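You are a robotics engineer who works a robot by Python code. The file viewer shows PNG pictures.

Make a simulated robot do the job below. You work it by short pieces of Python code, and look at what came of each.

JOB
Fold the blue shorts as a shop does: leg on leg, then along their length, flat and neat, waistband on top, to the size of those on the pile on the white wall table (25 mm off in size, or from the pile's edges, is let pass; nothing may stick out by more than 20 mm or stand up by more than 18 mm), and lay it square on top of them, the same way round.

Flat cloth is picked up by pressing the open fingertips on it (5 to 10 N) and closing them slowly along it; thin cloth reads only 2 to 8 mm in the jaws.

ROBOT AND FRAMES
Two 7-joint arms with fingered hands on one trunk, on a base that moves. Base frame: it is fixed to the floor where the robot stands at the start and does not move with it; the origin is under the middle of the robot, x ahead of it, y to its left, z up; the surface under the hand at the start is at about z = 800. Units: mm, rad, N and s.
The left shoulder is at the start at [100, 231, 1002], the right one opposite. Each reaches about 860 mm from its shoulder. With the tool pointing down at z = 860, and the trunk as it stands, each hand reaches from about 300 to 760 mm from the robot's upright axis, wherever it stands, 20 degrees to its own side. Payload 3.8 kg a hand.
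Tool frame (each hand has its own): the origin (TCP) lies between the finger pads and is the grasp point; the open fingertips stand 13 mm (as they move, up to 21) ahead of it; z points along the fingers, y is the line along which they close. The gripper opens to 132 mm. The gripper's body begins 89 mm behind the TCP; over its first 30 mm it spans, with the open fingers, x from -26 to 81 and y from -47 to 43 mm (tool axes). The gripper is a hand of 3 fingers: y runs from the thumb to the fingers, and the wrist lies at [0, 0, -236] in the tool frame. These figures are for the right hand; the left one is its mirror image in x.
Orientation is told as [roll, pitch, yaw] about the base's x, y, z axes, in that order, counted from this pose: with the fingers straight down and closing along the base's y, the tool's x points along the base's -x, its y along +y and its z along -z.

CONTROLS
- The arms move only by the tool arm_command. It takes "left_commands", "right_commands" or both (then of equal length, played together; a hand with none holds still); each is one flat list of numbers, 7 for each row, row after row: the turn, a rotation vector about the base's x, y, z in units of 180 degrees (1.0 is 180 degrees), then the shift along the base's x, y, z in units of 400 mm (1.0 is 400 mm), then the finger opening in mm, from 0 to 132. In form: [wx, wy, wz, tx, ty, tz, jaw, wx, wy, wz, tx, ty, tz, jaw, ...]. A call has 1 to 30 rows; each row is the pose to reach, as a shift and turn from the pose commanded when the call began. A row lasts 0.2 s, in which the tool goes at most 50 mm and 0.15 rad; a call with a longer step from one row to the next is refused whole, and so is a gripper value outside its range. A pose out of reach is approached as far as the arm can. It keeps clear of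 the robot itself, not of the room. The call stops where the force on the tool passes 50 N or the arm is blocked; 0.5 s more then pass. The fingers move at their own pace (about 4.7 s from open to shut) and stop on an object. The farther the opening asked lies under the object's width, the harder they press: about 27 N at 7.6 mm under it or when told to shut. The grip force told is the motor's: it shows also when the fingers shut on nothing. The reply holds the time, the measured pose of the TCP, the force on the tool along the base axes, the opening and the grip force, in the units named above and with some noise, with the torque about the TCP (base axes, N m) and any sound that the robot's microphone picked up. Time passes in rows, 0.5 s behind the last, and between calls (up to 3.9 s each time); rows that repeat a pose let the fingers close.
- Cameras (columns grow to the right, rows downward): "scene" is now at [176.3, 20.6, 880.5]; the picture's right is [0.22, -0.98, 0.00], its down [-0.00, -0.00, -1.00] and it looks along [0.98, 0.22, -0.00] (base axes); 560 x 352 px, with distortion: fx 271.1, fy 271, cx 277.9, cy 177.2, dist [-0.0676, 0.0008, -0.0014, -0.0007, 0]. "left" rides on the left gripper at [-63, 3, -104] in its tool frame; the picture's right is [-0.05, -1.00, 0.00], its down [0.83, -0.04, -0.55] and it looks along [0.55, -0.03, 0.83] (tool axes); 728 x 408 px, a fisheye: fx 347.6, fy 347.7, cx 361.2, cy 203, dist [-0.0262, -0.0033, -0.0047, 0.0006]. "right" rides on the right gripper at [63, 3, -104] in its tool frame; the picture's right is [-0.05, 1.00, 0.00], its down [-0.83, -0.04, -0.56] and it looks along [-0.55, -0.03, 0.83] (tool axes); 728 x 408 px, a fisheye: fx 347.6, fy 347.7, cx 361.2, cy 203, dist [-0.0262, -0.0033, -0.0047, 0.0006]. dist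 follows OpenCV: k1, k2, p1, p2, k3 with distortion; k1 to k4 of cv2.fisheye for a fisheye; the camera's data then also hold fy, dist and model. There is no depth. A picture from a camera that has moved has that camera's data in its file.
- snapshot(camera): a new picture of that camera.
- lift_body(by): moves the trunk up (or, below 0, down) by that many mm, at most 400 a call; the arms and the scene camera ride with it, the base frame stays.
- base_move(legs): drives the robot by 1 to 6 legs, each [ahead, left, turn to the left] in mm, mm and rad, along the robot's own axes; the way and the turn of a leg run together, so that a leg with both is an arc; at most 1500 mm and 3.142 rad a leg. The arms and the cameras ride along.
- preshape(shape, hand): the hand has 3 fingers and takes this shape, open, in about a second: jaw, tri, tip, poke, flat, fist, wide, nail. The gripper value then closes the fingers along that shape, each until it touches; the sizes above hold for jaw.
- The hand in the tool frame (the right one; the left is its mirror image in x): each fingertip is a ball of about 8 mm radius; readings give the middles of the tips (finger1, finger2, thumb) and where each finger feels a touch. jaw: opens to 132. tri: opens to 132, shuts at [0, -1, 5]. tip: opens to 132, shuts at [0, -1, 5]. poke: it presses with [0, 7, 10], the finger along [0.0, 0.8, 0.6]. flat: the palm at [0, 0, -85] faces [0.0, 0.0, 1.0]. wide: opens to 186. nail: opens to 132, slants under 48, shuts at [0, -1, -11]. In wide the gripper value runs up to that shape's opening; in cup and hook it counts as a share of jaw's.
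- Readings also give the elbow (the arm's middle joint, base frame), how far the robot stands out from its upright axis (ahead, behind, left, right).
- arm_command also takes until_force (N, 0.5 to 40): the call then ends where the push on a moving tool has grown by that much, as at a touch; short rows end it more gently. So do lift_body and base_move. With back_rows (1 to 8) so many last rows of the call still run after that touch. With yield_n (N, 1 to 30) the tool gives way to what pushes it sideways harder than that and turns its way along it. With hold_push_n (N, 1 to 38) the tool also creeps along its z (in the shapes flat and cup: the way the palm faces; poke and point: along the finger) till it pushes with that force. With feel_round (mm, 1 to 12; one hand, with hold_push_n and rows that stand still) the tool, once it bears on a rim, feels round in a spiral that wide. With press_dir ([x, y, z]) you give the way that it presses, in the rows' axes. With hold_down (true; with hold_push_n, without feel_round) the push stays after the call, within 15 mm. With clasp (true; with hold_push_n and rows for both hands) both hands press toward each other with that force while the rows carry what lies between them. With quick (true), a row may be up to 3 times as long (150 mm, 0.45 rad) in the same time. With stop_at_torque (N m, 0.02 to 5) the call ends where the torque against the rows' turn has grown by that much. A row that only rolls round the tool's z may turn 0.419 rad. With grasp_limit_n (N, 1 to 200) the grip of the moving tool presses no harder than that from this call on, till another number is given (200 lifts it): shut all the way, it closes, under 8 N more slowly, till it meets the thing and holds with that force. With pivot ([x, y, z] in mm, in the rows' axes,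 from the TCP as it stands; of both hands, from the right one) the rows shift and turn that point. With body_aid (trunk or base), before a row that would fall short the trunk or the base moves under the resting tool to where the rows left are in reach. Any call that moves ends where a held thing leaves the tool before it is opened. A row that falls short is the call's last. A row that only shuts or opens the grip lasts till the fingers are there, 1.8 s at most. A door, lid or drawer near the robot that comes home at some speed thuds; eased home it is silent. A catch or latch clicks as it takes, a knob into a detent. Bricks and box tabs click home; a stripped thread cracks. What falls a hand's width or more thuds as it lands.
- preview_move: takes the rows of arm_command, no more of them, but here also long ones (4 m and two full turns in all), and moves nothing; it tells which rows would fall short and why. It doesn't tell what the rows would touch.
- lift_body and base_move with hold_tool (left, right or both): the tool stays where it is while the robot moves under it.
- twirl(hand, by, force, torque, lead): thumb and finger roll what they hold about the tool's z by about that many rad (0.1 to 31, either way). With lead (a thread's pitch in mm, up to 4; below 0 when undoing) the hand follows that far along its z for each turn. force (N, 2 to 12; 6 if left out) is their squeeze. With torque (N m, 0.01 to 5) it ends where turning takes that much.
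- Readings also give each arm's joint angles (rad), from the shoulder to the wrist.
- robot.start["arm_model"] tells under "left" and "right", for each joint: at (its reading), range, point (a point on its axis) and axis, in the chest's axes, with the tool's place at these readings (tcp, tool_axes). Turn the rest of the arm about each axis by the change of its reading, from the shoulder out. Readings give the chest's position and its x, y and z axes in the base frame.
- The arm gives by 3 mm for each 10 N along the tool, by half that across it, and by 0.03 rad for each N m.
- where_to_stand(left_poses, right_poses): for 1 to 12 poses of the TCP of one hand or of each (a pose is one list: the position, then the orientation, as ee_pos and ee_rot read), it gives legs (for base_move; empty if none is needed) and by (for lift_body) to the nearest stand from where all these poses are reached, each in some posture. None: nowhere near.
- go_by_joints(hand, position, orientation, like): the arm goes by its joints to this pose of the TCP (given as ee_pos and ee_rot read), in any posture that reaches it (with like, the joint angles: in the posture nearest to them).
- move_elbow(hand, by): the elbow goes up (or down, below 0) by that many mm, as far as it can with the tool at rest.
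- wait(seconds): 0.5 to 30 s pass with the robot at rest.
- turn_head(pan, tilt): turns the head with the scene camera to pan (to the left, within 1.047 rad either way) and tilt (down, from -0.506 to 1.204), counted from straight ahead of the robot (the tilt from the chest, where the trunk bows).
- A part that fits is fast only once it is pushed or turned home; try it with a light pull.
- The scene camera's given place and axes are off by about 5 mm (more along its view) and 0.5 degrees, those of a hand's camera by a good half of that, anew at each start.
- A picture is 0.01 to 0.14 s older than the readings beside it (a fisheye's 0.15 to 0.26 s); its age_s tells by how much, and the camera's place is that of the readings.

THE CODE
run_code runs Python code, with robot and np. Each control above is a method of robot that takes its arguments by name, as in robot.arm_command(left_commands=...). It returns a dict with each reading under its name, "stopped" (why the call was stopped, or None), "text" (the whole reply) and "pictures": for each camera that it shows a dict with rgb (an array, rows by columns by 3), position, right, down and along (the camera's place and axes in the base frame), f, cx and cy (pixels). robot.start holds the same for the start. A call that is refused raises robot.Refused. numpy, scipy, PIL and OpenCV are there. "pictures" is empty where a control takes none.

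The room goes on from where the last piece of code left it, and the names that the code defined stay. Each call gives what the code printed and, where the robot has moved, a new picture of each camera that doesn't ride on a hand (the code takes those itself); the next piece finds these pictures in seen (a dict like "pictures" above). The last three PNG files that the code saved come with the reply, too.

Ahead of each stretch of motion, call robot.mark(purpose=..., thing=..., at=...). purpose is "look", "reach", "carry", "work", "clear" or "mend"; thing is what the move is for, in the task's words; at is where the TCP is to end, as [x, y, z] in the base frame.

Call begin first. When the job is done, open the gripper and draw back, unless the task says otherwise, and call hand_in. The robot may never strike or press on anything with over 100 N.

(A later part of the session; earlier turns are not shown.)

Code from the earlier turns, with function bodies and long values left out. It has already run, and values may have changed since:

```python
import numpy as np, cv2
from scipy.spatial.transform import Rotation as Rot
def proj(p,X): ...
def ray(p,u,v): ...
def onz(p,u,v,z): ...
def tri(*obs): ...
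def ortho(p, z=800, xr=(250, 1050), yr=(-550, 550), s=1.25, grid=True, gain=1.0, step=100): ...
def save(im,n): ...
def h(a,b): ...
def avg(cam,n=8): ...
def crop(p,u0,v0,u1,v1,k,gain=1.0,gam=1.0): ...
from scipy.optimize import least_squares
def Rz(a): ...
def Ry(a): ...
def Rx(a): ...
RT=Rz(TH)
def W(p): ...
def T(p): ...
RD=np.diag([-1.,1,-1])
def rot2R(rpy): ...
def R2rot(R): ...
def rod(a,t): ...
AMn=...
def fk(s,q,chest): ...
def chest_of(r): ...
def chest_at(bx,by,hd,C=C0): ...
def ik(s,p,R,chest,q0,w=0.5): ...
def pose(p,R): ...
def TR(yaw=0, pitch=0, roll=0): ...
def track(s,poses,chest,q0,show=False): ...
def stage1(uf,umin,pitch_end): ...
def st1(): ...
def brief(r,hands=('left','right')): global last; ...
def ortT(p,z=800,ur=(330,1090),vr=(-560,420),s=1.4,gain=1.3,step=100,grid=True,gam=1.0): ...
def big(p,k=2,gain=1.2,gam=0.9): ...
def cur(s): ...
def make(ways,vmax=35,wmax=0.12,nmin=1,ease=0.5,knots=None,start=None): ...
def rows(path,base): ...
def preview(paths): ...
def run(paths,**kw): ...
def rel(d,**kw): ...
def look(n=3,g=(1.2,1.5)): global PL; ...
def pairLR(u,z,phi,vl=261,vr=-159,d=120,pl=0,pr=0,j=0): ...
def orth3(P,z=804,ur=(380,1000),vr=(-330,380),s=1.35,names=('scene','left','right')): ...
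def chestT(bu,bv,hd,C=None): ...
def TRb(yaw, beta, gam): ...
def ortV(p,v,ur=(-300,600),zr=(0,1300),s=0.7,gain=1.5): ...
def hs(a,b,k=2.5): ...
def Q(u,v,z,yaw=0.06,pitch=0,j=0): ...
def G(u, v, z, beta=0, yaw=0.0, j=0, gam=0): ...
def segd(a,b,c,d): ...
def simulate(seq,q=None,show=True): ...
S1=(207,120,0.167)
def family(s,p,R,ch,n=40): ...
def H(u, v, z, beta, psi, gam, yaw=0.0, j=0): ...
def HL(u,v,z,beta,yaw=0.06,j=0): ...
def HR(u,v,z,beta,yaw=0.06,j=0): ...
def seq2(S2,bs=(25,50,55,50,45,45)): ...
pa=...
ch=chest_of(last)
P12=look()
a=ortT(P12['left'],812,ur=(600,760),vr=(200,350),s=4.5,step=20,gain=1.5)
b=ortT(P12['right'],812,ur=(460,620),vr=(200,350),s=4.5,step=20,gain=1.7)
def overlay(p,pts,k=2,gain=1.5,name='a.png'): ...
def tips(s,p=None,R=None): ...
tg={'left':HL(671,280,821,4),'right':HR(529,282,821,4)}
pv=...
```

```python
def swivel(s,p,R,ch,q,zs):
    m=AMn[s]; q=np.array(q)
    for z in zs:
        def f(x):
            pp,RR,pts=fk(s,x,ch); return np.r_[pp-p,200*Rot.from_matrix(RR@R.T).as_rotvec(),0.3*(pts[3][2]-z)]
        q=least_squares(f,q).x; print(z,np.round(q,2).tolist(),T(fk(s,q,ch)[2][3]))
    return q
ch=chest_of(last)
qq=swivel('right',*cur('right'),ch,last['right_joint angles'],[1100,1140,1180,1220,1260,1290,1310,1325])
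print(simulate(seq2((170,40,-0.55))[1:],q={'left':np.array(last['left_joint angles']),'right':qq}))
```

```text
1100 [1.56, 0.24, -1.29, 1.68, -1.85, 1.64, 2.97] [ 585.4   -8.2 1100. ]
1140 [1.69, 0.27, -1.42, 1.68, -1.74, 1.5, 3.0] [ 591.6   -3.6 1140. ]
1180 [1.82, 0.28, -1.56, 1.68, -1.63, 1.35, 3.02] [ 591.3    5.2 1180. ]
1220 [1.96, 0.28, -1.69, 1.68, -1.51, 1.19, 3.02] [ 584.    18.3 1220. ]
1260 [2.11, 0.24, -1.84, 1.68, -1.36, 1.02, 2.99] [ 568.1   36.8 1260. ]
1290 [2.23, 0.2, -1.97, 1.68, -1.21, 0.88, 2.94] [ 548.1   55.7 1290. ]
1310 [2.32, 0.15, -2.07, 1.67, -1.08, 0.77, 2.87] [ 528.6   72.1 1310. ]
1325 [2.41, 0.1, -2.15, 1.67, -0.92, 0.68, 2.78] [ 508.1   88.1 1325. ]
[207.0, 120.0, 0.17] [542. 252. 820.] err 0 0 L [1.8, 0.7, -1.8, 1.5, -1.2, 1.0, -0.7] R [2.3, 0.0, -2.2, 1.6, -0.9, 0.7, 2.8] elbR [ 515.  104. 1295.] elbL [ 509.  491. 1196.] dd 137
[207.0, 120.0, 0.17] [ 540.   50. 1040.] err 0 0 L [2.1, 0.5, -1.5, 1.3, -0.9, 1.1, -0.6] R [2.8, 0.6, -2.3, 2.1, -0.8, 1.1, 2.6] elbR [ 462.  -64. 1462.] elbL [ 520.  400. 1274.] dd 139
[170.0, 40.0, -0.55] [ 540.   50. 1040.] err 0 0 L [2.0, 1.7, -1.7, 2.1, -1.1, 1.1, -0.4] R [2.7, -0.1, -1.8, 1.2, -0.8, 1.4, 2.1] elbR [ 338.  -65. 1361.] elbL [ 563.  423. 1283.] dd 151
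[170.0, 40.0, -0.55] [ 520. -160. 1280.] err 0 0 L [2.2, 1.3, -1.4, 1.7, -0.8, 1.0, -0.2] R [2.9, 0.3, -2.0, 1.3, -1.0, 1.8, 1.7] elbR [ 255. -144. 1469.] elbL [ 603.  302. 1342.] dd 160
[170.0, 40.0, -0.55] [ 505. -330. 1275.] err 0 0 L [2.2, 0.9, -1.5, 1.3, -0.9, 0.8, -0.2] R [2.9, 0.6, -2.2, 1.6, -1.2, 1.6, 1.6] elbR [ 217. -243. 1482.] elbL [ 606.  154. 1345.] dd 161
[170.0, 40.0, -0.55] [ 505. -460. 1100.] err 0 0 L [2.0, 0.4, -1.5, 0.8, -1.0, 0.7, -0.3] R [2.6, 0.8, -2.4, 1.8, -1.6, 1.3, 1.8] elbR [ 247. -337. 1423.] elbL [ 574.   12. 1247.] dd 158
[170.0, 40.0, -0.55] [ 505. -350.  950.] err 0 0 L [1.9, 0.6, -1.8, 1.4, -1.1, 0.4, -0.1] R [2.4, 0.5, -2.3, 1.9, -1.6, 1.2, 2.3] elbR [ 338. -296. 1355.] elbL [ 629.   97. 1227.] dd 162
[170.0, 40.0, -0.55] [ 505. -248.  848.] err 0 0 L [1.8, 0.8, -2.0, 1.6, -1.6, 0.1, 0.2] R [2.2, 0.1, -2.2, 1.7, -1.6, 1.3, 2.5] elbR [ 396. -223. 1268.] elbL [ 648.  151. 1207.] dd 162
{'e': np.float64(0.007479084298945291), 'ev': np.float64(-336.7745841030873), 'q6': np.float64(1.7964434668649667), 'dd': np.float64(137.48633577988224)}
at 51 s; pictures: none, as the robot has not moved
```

```python
robot.mark(purpose='reach',thing='both ends of the waistband of the blue shorts',at=W([530,285,822]).tolist())
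r=run(make({'left':[HL(672,280,848,4,j=43)],'right':[H(530,283,848,4,33,-4,0.06,53)]},vmax=20,wmax=0.08))
r=robot.move_elbow(hand='right',by=240); brief(r); print([l for l in r['text'].split('\n') if 'elbow' in l or 'stop' in l])
pv={'left':[HL(672,260,822,9),HL(672,160,925,17),HL(672,55,1040,25),HL(660,-50,1160,40)],'right':[HR(542,256,822,9),HR(542,156,925,17),HR(542,50,1040,25),HR(530,-55,1160,40)]}
preview(pv)
```

```text
t 52.2 stopped None
  left T [671.8 280.4 848. ] z_ax [-0.07, -0.07, -1.0] y_ax [-0.06, 1.0, -0.07] F [-0.  -0.1 -0.2] gap 41.6 grip 0.1 elb [ 502.4  489.  1218.9]
     q [1.84, 0.72, -1.84, 1.5, -1.24, 1.06, -0.65] tips [[-11.6, 29.2, 5.0], [11.6, 29.4, 4.3], [0.0, -29.9, 4.0]]
  right T [530.  283.  848.1] z_ax [0.06, -0.03, -1.0] y_ax [-0.59, 0.8, -0.06] F [ 0.1  0.2 -0.2] gap 52.4 grip 0.0 elb [ 574.4   -3.4 1070. ]
     q [1.48, 0.19, -1.24, 1.64, -1.96, 1.7, 2.8] tips [[12.4, 34.5, 5.0], [-11.2, 34.3, 4.9], [0.0, -34.0, 3.6]]
  base T [207. 120.] 0.167 chest [ 203.8  119.8 1166.6] pitch 0.216 out [580.0, 280.0, 390.0, 310.0] trunk [-461.0, 20.0]
   ["left joints allow a turn about the tool's z of: [2.269, -4.189]", "right joints allow a turn about the tool's z of: [0.349, -5.76]"]
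t 54.2 stopped None
  left T [672.  280.5 847.8] z_ax [-0.07, -0.07, -1.0] y_ax [-0.06, 1.0, -0.07] F [-0.3 -0.2 -0.4] gap 41.6 grip 0.0 elb [ 502.6  490.  1219. ]
     q [1.85, 0.72, -1.84, 1.51, -1.24, 1.06, -0.65] tips [[-11.6, 29.2, 5.0], [11.6, 29.4, 4.3], [0.0, -29.9, 4.0]]
  right T [530.4 283.2 848.5] z_ax [0.06, -0.03, -1.0] y_ax [-0.59, 0.8, -0.06] F [ 0.3 -0.2 -0.4] gap 52.4 grip 0.1 elb [ 520.5   87.3 1305. ]
     q [2.34, 0.1, -2.11, 1.64, -1.02, 0.72, 2.71] tips [[12.4, 34.5, 5.0], [-11.2, 34.3, 4.9], [0.2, -36.6, 4.2]]
  base T [207. 120.] 0.167 chest [ 204.8  120.1 1165.4] pitch 0.221 out [580.0, 280.0, 390.0, 310.0] trunk [-461.0, 20.0]
['left_elbow: [435.9, 550.1, 1219.0]', 'right_elbow: [505.1, 153.0, 1305.0]']
4 rows; every row is in reach
left fingertips at the last pose, as now bent (base frame): [[669.0, 55.0, 1137.0], [645.0, 51.0, 1138.0], [665.0, 10.0, 1176.0]]
right fingertips at the last pose, as now bent (base frame): [[505.0, 24.0, 1139.0], [525.0, 37.0, 1134.0], [553.0, -11.0, 1178.0]]
at 54 s; pictures: scene
```

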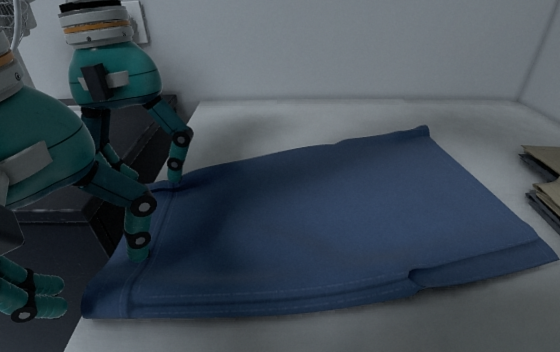

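```python
P13={c:avg(c,3) for c in ['left','right']}
a=ortT(P13['left'],810,ur=(600,760),vr=(200,350),s=4.5,step=20,gain=1.5); b=ortT(P13['right'],810,ur=(460,620),vr=(200,350),s=4.5,step=20,gain=1.7)
save(np.hstack([a,b]),'c.png')
tg={'left':HL(672,280,821,4),'right':HR(531,285,821,4)}
for s,n in [('left','a.png'),('right','b.png')]:
    overlay(P13[s],[(X,8,(255,0,0)) for X in tips(s)]+[(X-[0,0,8],4,(255,255,0)) for X in tips(s,*tg[s][:2])],name=n)
```

```text
at 54 s; pictures: c.png, a.png, b.png
```

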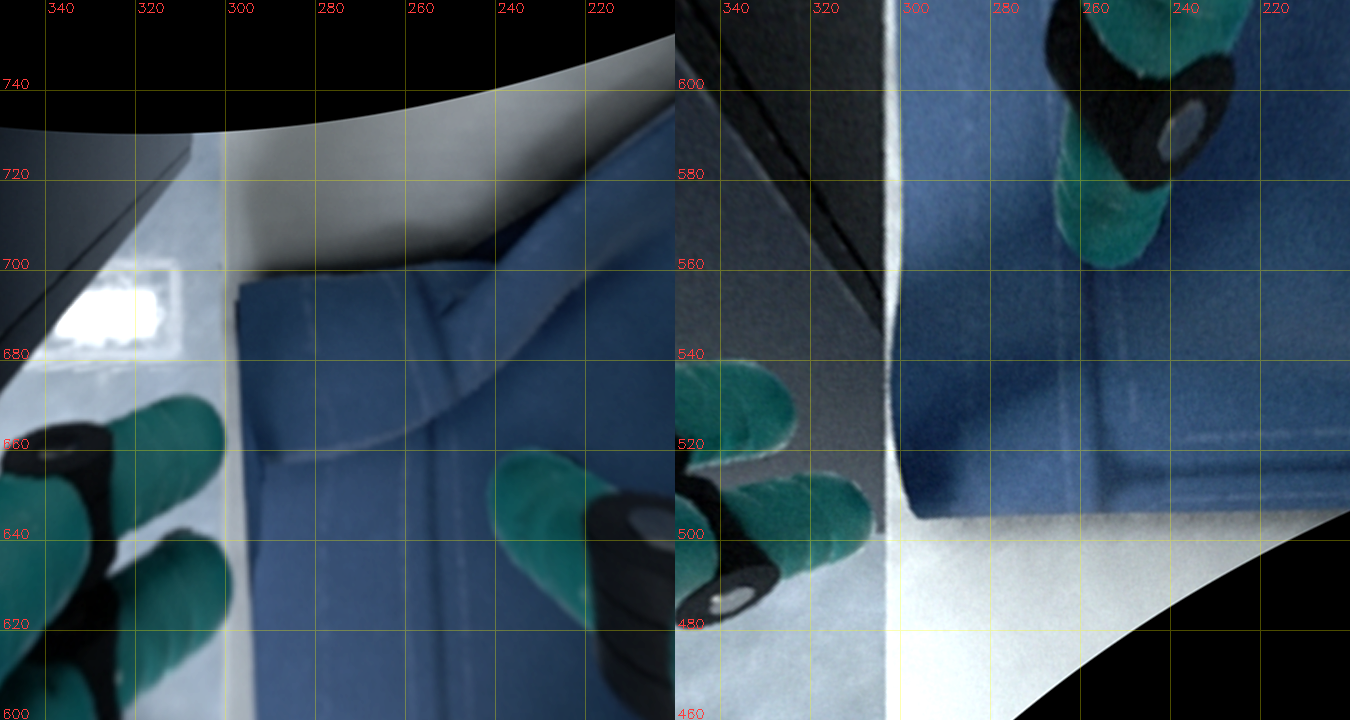

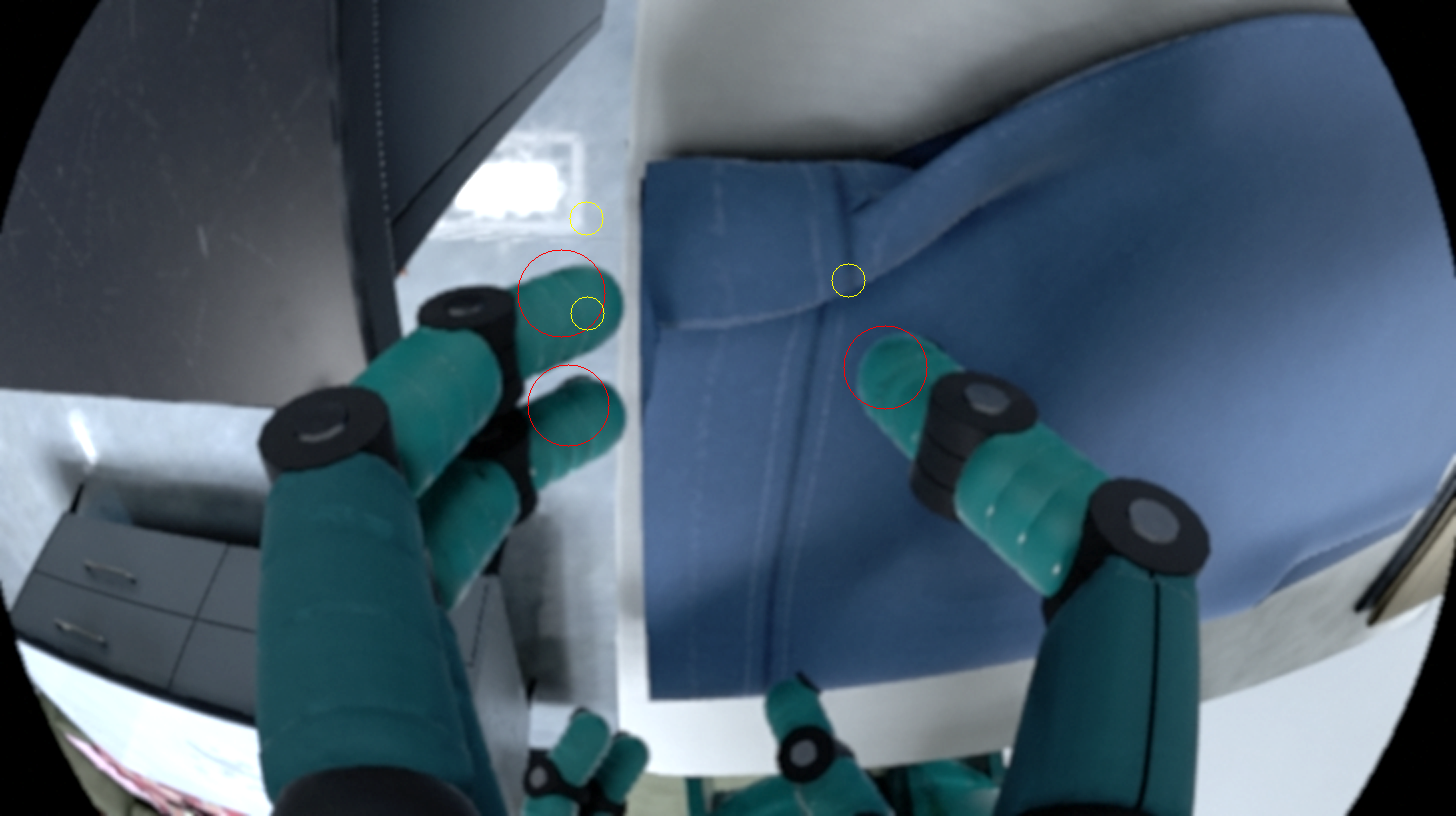

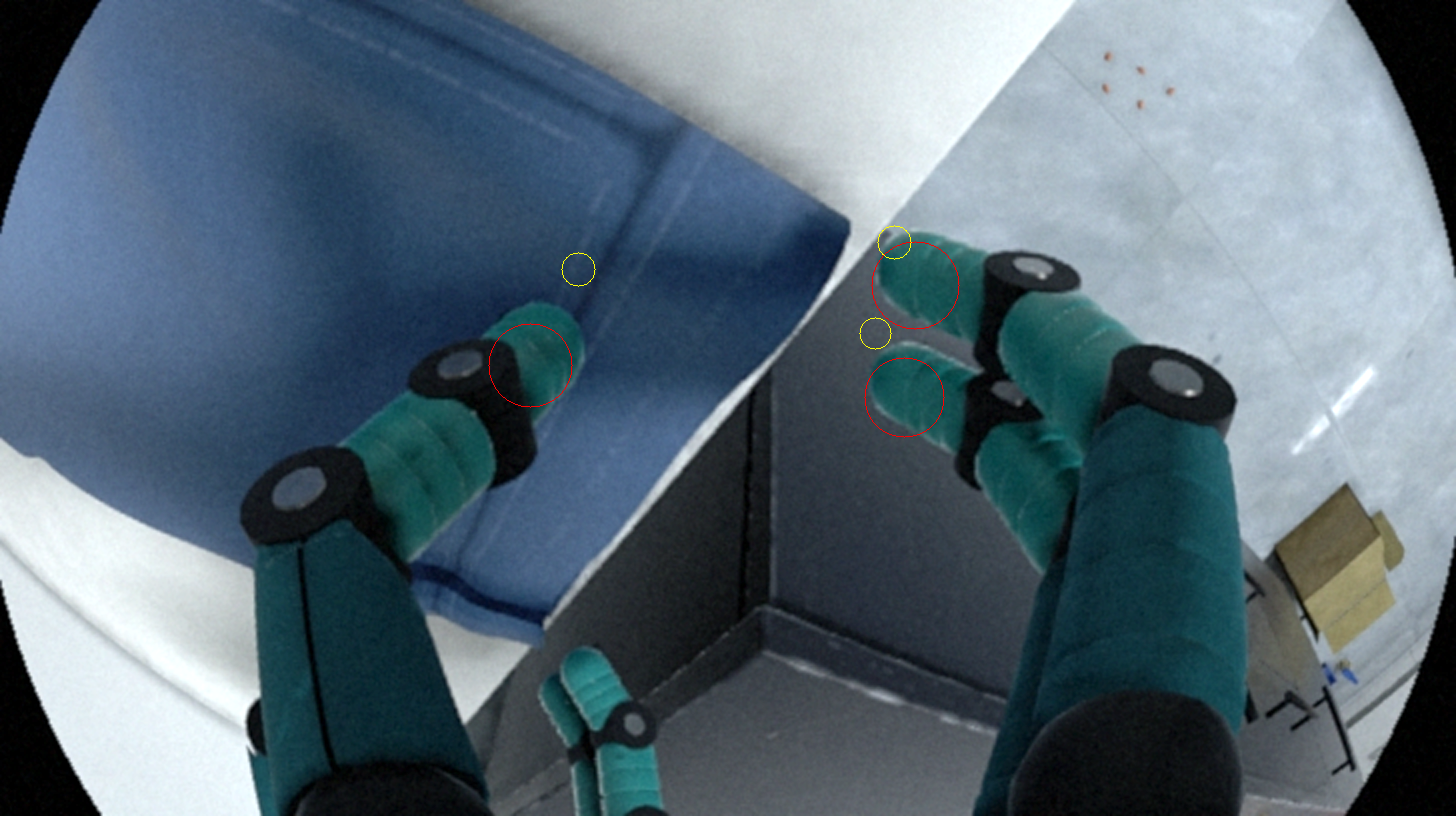

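```python
def tq(r):
    for s in ['left','right']:
        R=rot2R(r[s+'_ee_rot']); F=R.T@np.array(r[s+'_ft_force']); M=R.T@np.array(r[s+'_wrist_torque'])
        print(s,'tool F',F,'tool M (Ncm)',M*100,'tip bottoms z',[round(float(X[2]-8),1) for X in tips(s)])
tq(last)
r=run(make({'left':[HL(674,279,831,4,j=43)],'right':[HR(532,282,831,4,j=53)]},vmax=10,wmax=0.07)); tq(r)
r=rel({'left':[(0,0,0,43)]*9,'right':[(0,0,0,53)]*9},hold_push_n=7); tq(r)
P14=look()
```

```text
left tool F [ 0.3 -0.1  0.4] tool M (Ncm) [-1.  -5.3 -0.7] tip bottoms z [832.1, 834.4, 837.8]
right tool F [-0.1 -0.3  0.4] tool M (Ncm) [-3.5  0.8  0.1] tip bottoms z [833.1, 834.0, 838.4]
t 55.1 stopped None
  left T [674.3 279.2 830.8] z_ax [-0.07, -0.08, -0.99] y_ax [-0.06, 1.0, -0.08] F [-0.2 -0.2 -0.3] gap 41.6 grip 0.0 elb [ 505.2  486.5 1206. ]
     q [1.82, 0.7, -1.84, 1.48, -1.25, 1.04, -0.66] tips [[-11.6, 29.2, 5.0], [11.6, 29.4, 4.3], [0.0, -29.9, 4.0]]
  right T [532.6 282.1 831.1] z_ax [0.07, -0.04, -1.0] y_ax [-0.47, 0.88, -0.06] F [ 0.1 -0.  -0.3] gap 52.4 grip 0.0 elb [ 516.5   97.1 1295. ]
     q [2.33, 0.05, -2.15, 1.61, -1.0, 0.68, 2.84] tips [[12.4, 34.5, 5.0], [-11.2, 34.3, 4.9], [0.2, -36.6, 4.2]]
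  base T [207. 120.] 0.167 chest [ 204.5  120.3 1165.4] pitch 0.221 out [590.0, 280.0, 390.0, 320.0] trunk [-461.0, 20.0]
   ["left joints allow a turn about the tool's z of: [2.269, -4.189]", "right joints allow a turn about the tool's z of: [1.047, -5.934]"]
left tool F [ 0.2 -0.1  0.3] tool M (Ncm) [-1.9 -5.6 -1.7] tip bottoms z [814.8, 817.1, 821.1]
right tool F [-0.1 -0.   0.3] tool M (Ncm) [ 0.2  1.4 -0.1] tip bottoms z [815.4, 816.5, 821.2]
t 57.2 stopped None
  left T [673.  278.  816.9] z_ax [-0.06, -0.08, -0.99] y_ax [-0.06, 1.0, -0.08] F [-0.4  1.3  6.1] gap 43.2 grip 0.1 elb [ 507.   484.4 1196.9]
     q [1.79, 0.68, -1.84, 1.46, -1.27, 1.02, -0.66] tips [[-11.6, 29.2, 5.0], [11.6, 29.4, 4.3], [0.0, -29.9, 4.0]]
  right T [532.9 282.3 817.6] z_ax [0.06, -0.03, -1.0] y_ax [-0.47, 0.88, -0.06] F [-0.8  0.2  7.8] gap 52.8 grip 0.1 elb [ 519.1   99.8 1284. ]
     q [2.3, 0.03, -2.17, 1.59, -1.01, 0.66, 2.84] tips [[12.4, 34.5, 5.0], [-11.2, 34.3, 4.9], [0.2, -36.6, 4.2]]
  base T [207. 120.] 0.167 chest [ 203.6  120.  1165.6] pitch 0.22 out [580.0, 280.0, 390.0, 320.0] trunk [-461.0, 20.0]
   ['left_mean force: [-0.56, 0.53, 3.59]', 'left_touch: [[-11.9, 26.5, 12.0], -, -]', 'right_mean force: [-0.13, 0.32, 2.85]', 'right_touch: [[15.9, 34.0, 14.1], -, -]', "left joints allow a turn about the tool's z of: [2.269, -4.189]", "right joints allow a turn about the tool's z of: [1.047, -5.934]"]
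left tool F [ 0.8  0.8 -6.1] tool M (Ncm) [-2.6 -8.4  2.5] tip bottoms z [800.9, 803.2, 807.2]
right tool F [ 0.3  0.1 -7.8] tool M (Ncm) [-14.3  13.1  -0.2] tip bottoms z [802.2, 803.2, 807.4]
at 57 s; pictures: scene, a.png, b.png, c.png
```

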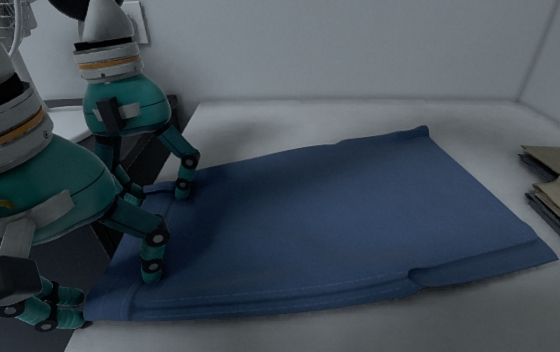

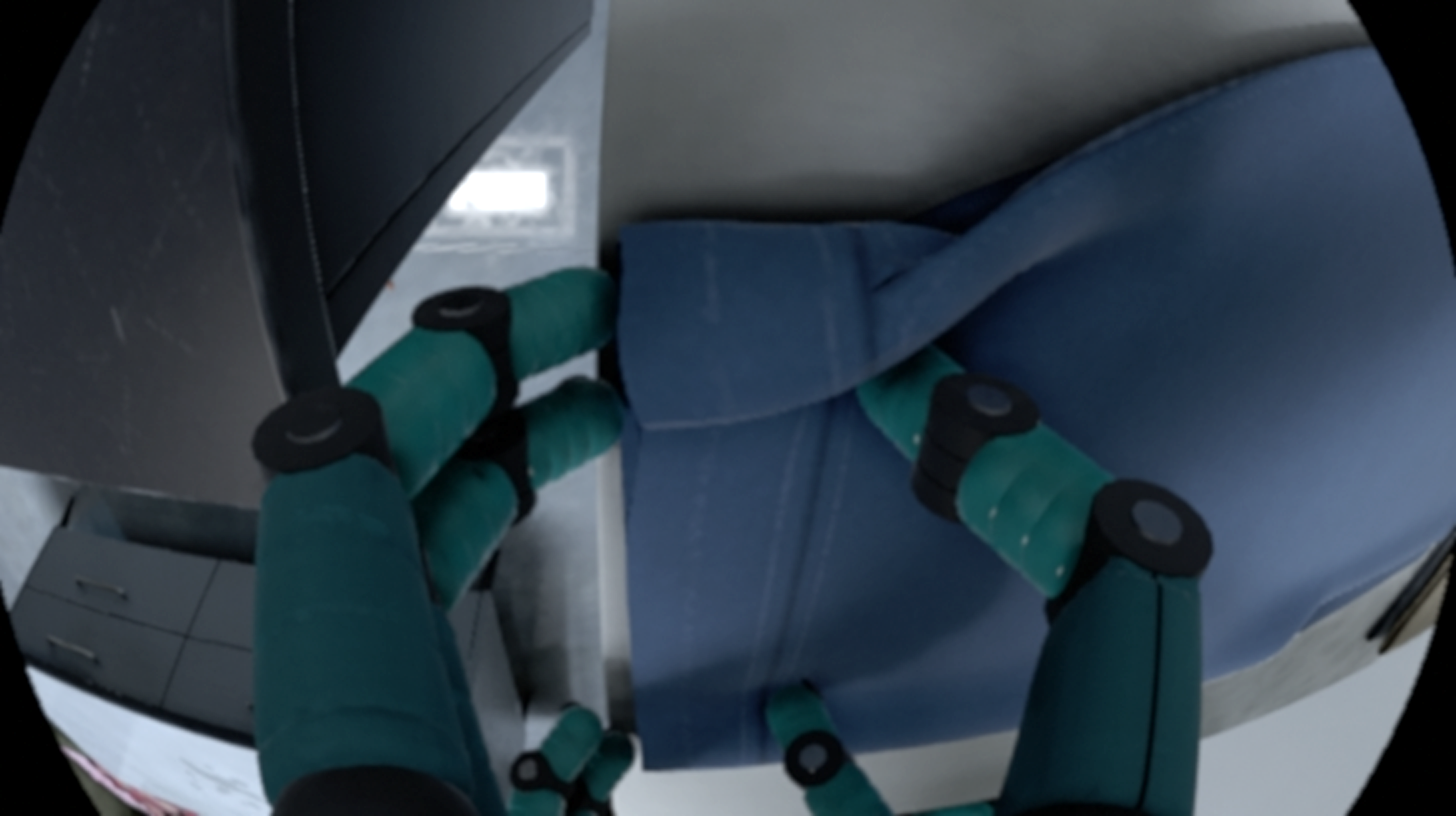

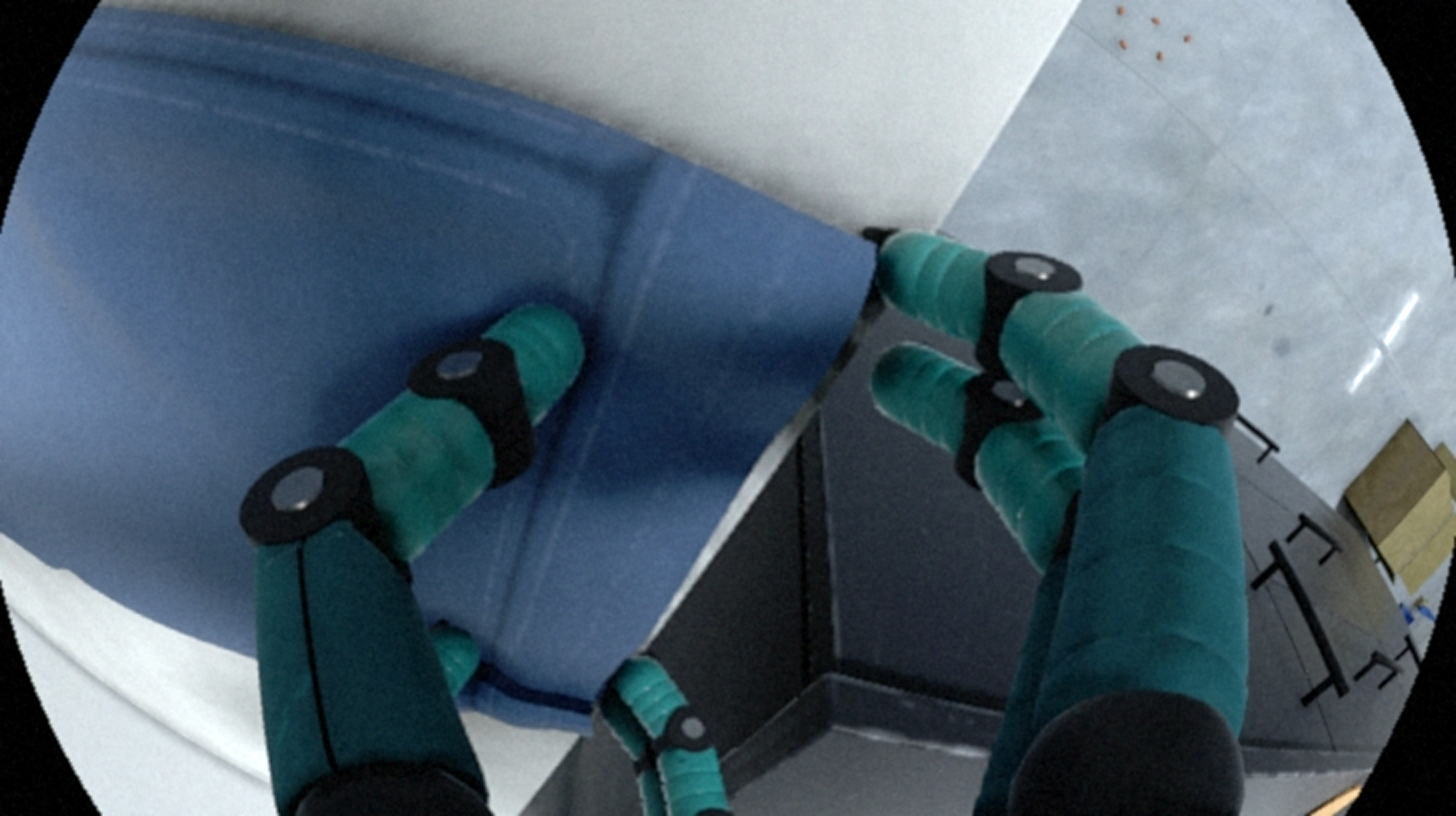

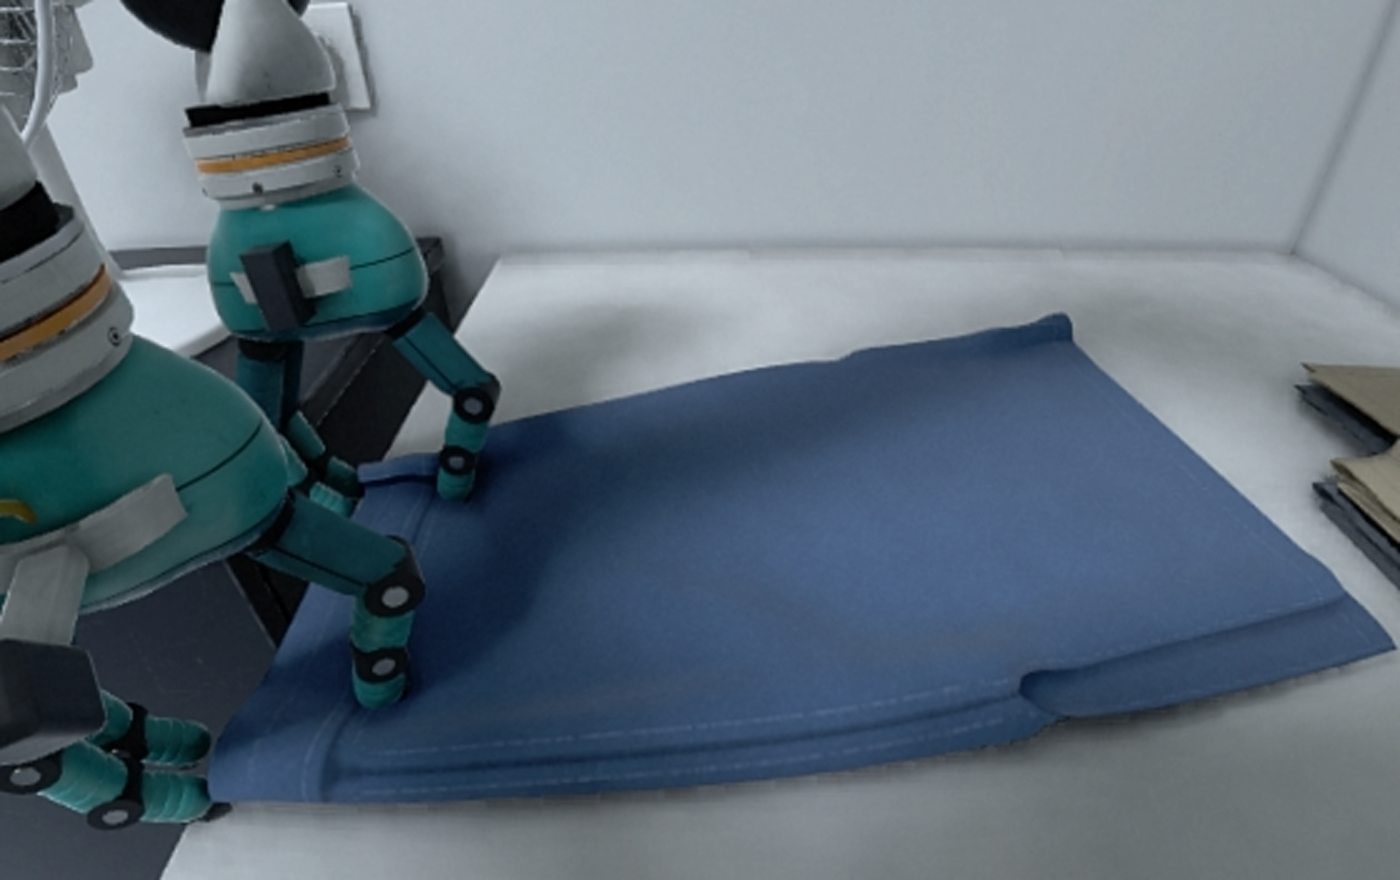

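```python
gl=[40,37,34,31,28,25,22,19,16,13,0,0,0,0,0,0]; gla=[40,37,34,31,28,25,22,19,16,13,8,4,4,4,4,4]
gr=[49,45,41,37,33,29,25,21,17,13,0,0,0,0,0,0]; gra=[49,45,41,37,33,29,25,21,17,13,8,4,4,4,4,4]
ax=W([np.cos(0.06),np.sin(0.06),0])
def closing(s,gs,ga,g0):
    R=cur(s)[1]; y=R[:,1].copy(); y[2]=0; y/=np.linalg.norm(y); o=[]
    for g,a in zip(gs,ga):
        db=np.radians(np.interp(a,[4,12,28,60],[4.0,3.0,0,0]))
        o+=list(-ax*db/np.pi)+list(-y*0.8*(g0-a)/2/400)+[g]
    return [float(x) for x in o]
r=robot.arm_command(left_commands=closing('left',gl,gla,43),right_commands=closing('right',gr,gra,53),hold_push_n=7,grasp_limit_n=16)
JAW={'left':0.,'right':0.}
brief(r); tq(r); print([l for l in r['text'].split('\n') if 'touch' in l])
P15=look()
```

```text
t 60.9 stopped None
  left T [673.5 277.9 819.6] z_ax [-0.06, -0.12, -0.99] y_ax [-0.07, 0.99, -0.11] F [-2.8 24.7  3.7] gap 25.2 grip 16.5 elb [ 503.9  490.8 1196.1]
     q [1.78, 0.7, -1.82, 1.47, -1.26, 1.01, -0.68] tips [[-10.8, 29.5, 6.0], [11.4, 30.5, 6.5], [0.1, -6.4, -0.3]]
  right T [541.8 267.9 815.9] z_ax [0.07, -0.1, -0.99] y_ax [-0.47, 0.87, -0.12] F [-0.3  2.1  7.5] gap 10.4 grip 16.1 elb [ 519.1  100.5 1282. ]
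     q [2.3, 0.03, -2.19, 1.57, -1.0, 0.73, 2.81] tips [[12.2, 11.1, 3.8], [-12.2, 9.4, 4.1], [-0.2, -7.5, 0.9]]
  base T [207.  120.1] 0.167 chest [ 203.6  122.3 1165.5] pitch 0.22 out [590.0, 280.0, 400.0, 310.0] trunk [-461.0, 20.0]
left tool F [ 1.6 24.2 -6.3] tool M (Ncm) [-56.5 -10.    6.2] tip bottoms z [801.6, 802.6, 812.6]
right tool F [-0.8  1.  -7.7] tool M (Ncm) [-2.8  0.4 -0. ] tip bottoms z [802.5, 802.9, 807.9]
['left_touch: [[-8.2, 27.8, 14.8], [15.2, 30.1, 16.0], -]']
at 61 s; pictures: scene, a.png, b.png, c.png
```

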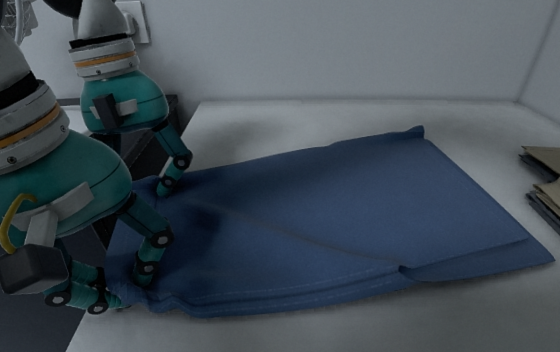

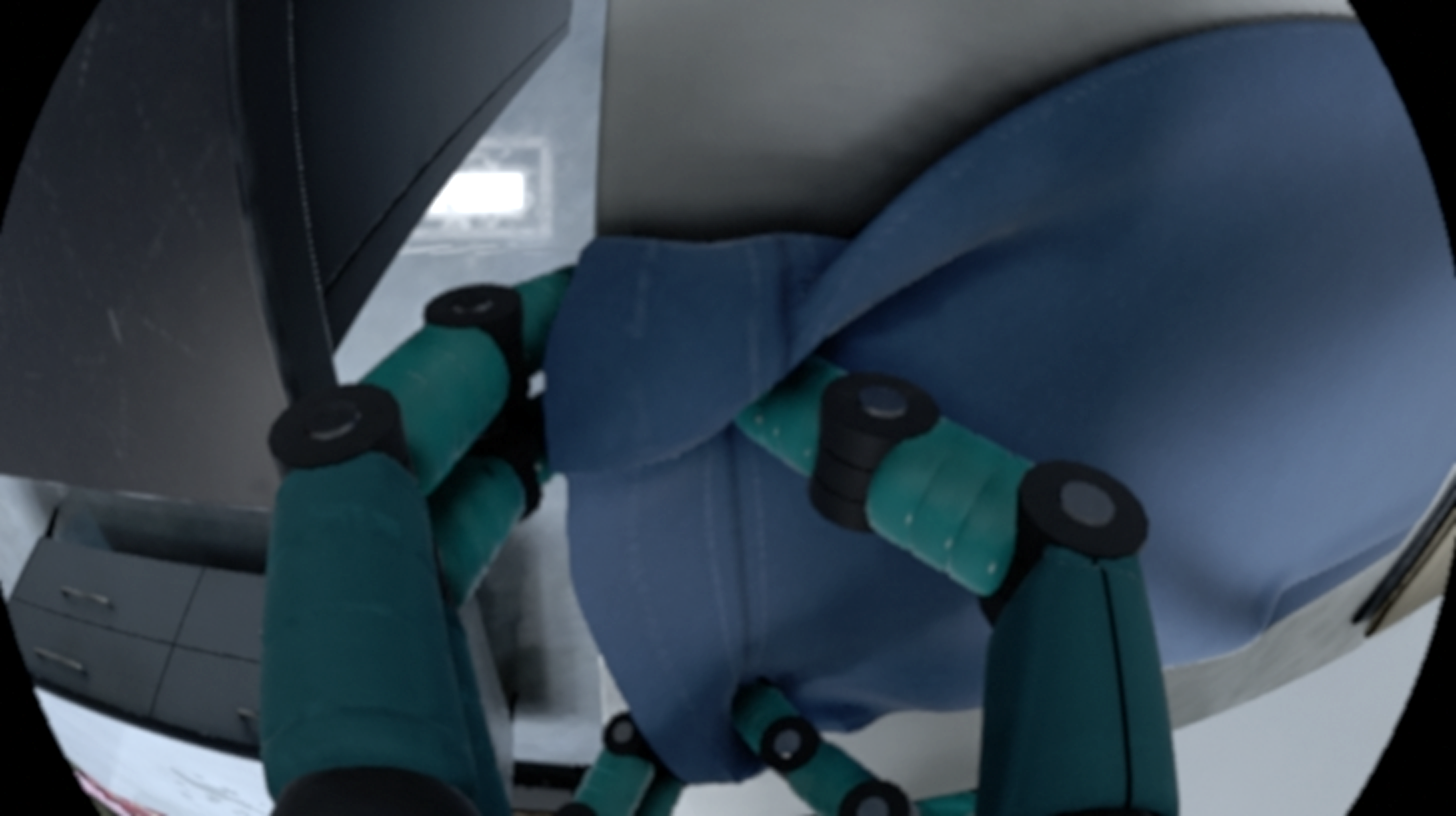

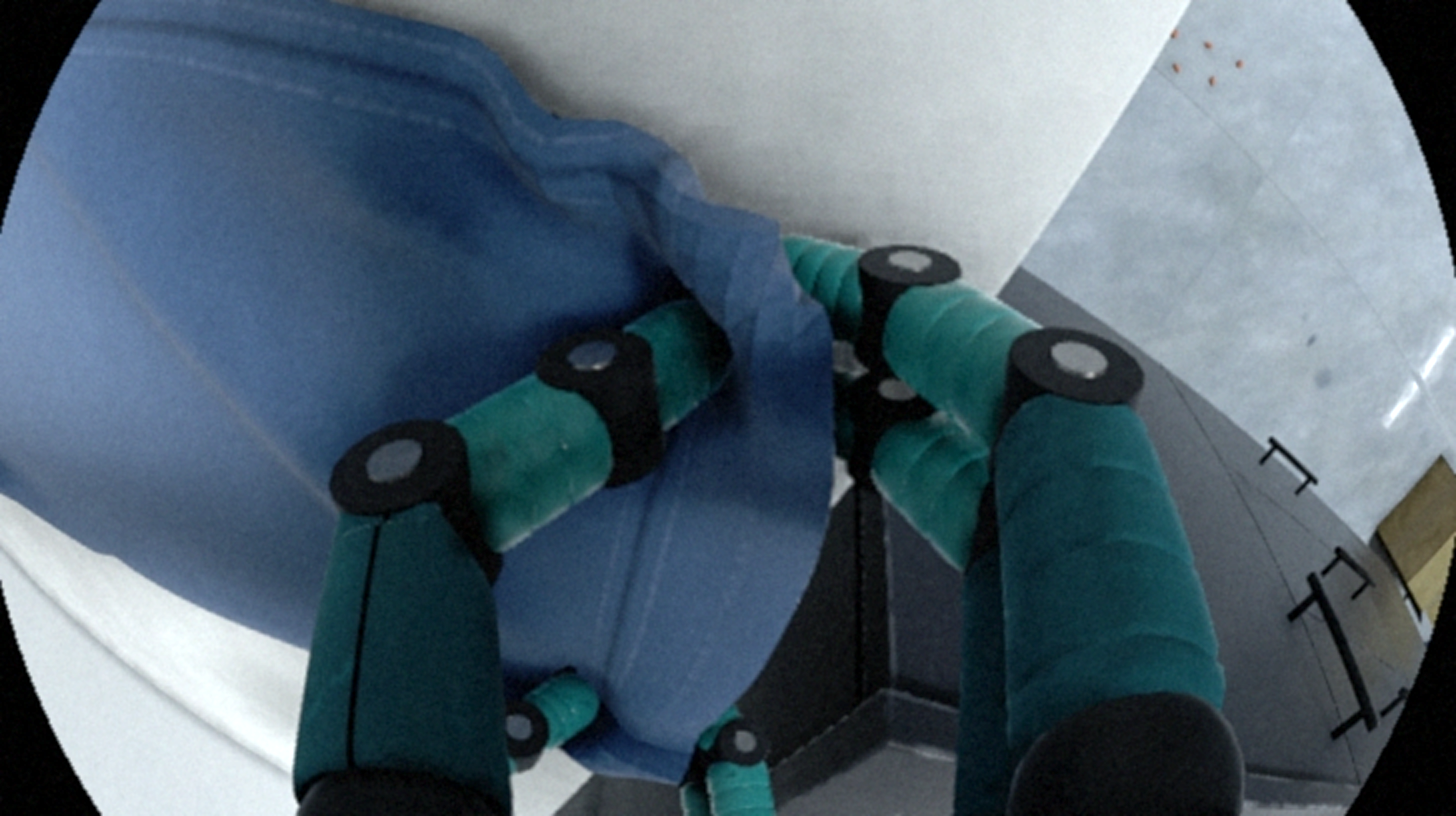

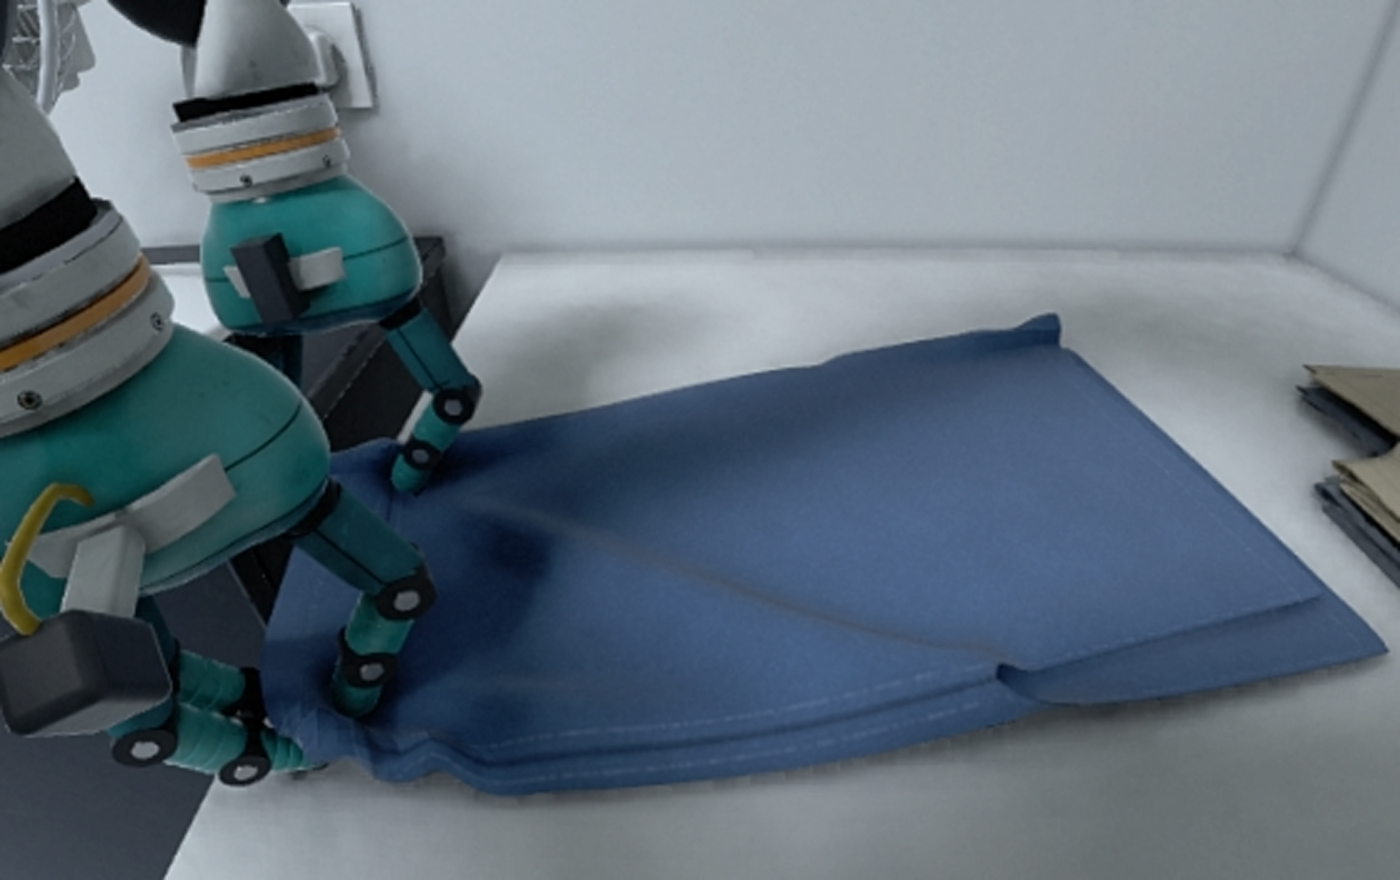

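```python
robot.mark(purpose='mend',thing='far end of the waistband: free the fingers from the table edge',at=W([673,288,819]).tolist())
r=rel({'left':[(0,4,0,20),(-0.4,8,0,20),(-0.7,11,0,20),(-0.7,11,0,20)]}); tq(r); print([l for l in r['text'].split('\n') if 'touch' in l])
P16=look()
```

```text
t 62.2 stopped None
  left T [673.4 279.  820.9] z_ax [-0.06, -0.14, -0.99] y_ax [-0.07, 0.99, -0.13] F [-0.9  8.2  1.2] gap 18.8 grip 2.6 elb [ 500.7  497.2 1195.1]
     q [1.77, 0.73, -1.81, 1.48, -1.25, 1.0, -0.7] tips [[-11.9, 28.3, 7.6], [12.0, 12.4, 3.4], [0.3, -11.0, 2.1]]
  right T [542.3 266.4 816.2] z_ax [0.08, -0.1, -0.99] y_ax [-0.47, 0.87, -0.12] F [-0.4  1.8  6.6] gap 9.6 grip 16.1 elb [ 519.1  100.5 1282. ]
     q [2.3, 0.03, -2.19, 1.57, -1.0, 0.73, 2.81] tips [[12.2, 11.1, 3.8], [-12.2, 9.4, 4.1], [-0.4, -8.2, 1.5]]
  base T [207. 120.] 0.167 chest [ 204.   120.8 1165.5] pitch 0.221 out [590.0, 280.0, 400.0, 320.0] trunk [-461.0, 20.0]
   ['left_touch: [[-8.0, 28.2, 15.8], -, -]', "left joints allow a turn about the tool's z of: [2.269, -4.189]"]
left tool F [ 0.5  8.  -2.3] tool M (Ncm) [-18.9  -6.4  -5.5] tip bottoms z [800.8, 808.7, 812.3]
right tool F [-0.6  0.9 -6.8] tool M (Ncm) [-2.4 -1.6  1.3] tip bottoms z [802.8, 803.2, 807.7]
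['left_touch: [[-8.0, 28.2, 15.8], -, -]']
at 62 s; pictures: scene, a.png, b.png, c.png
```

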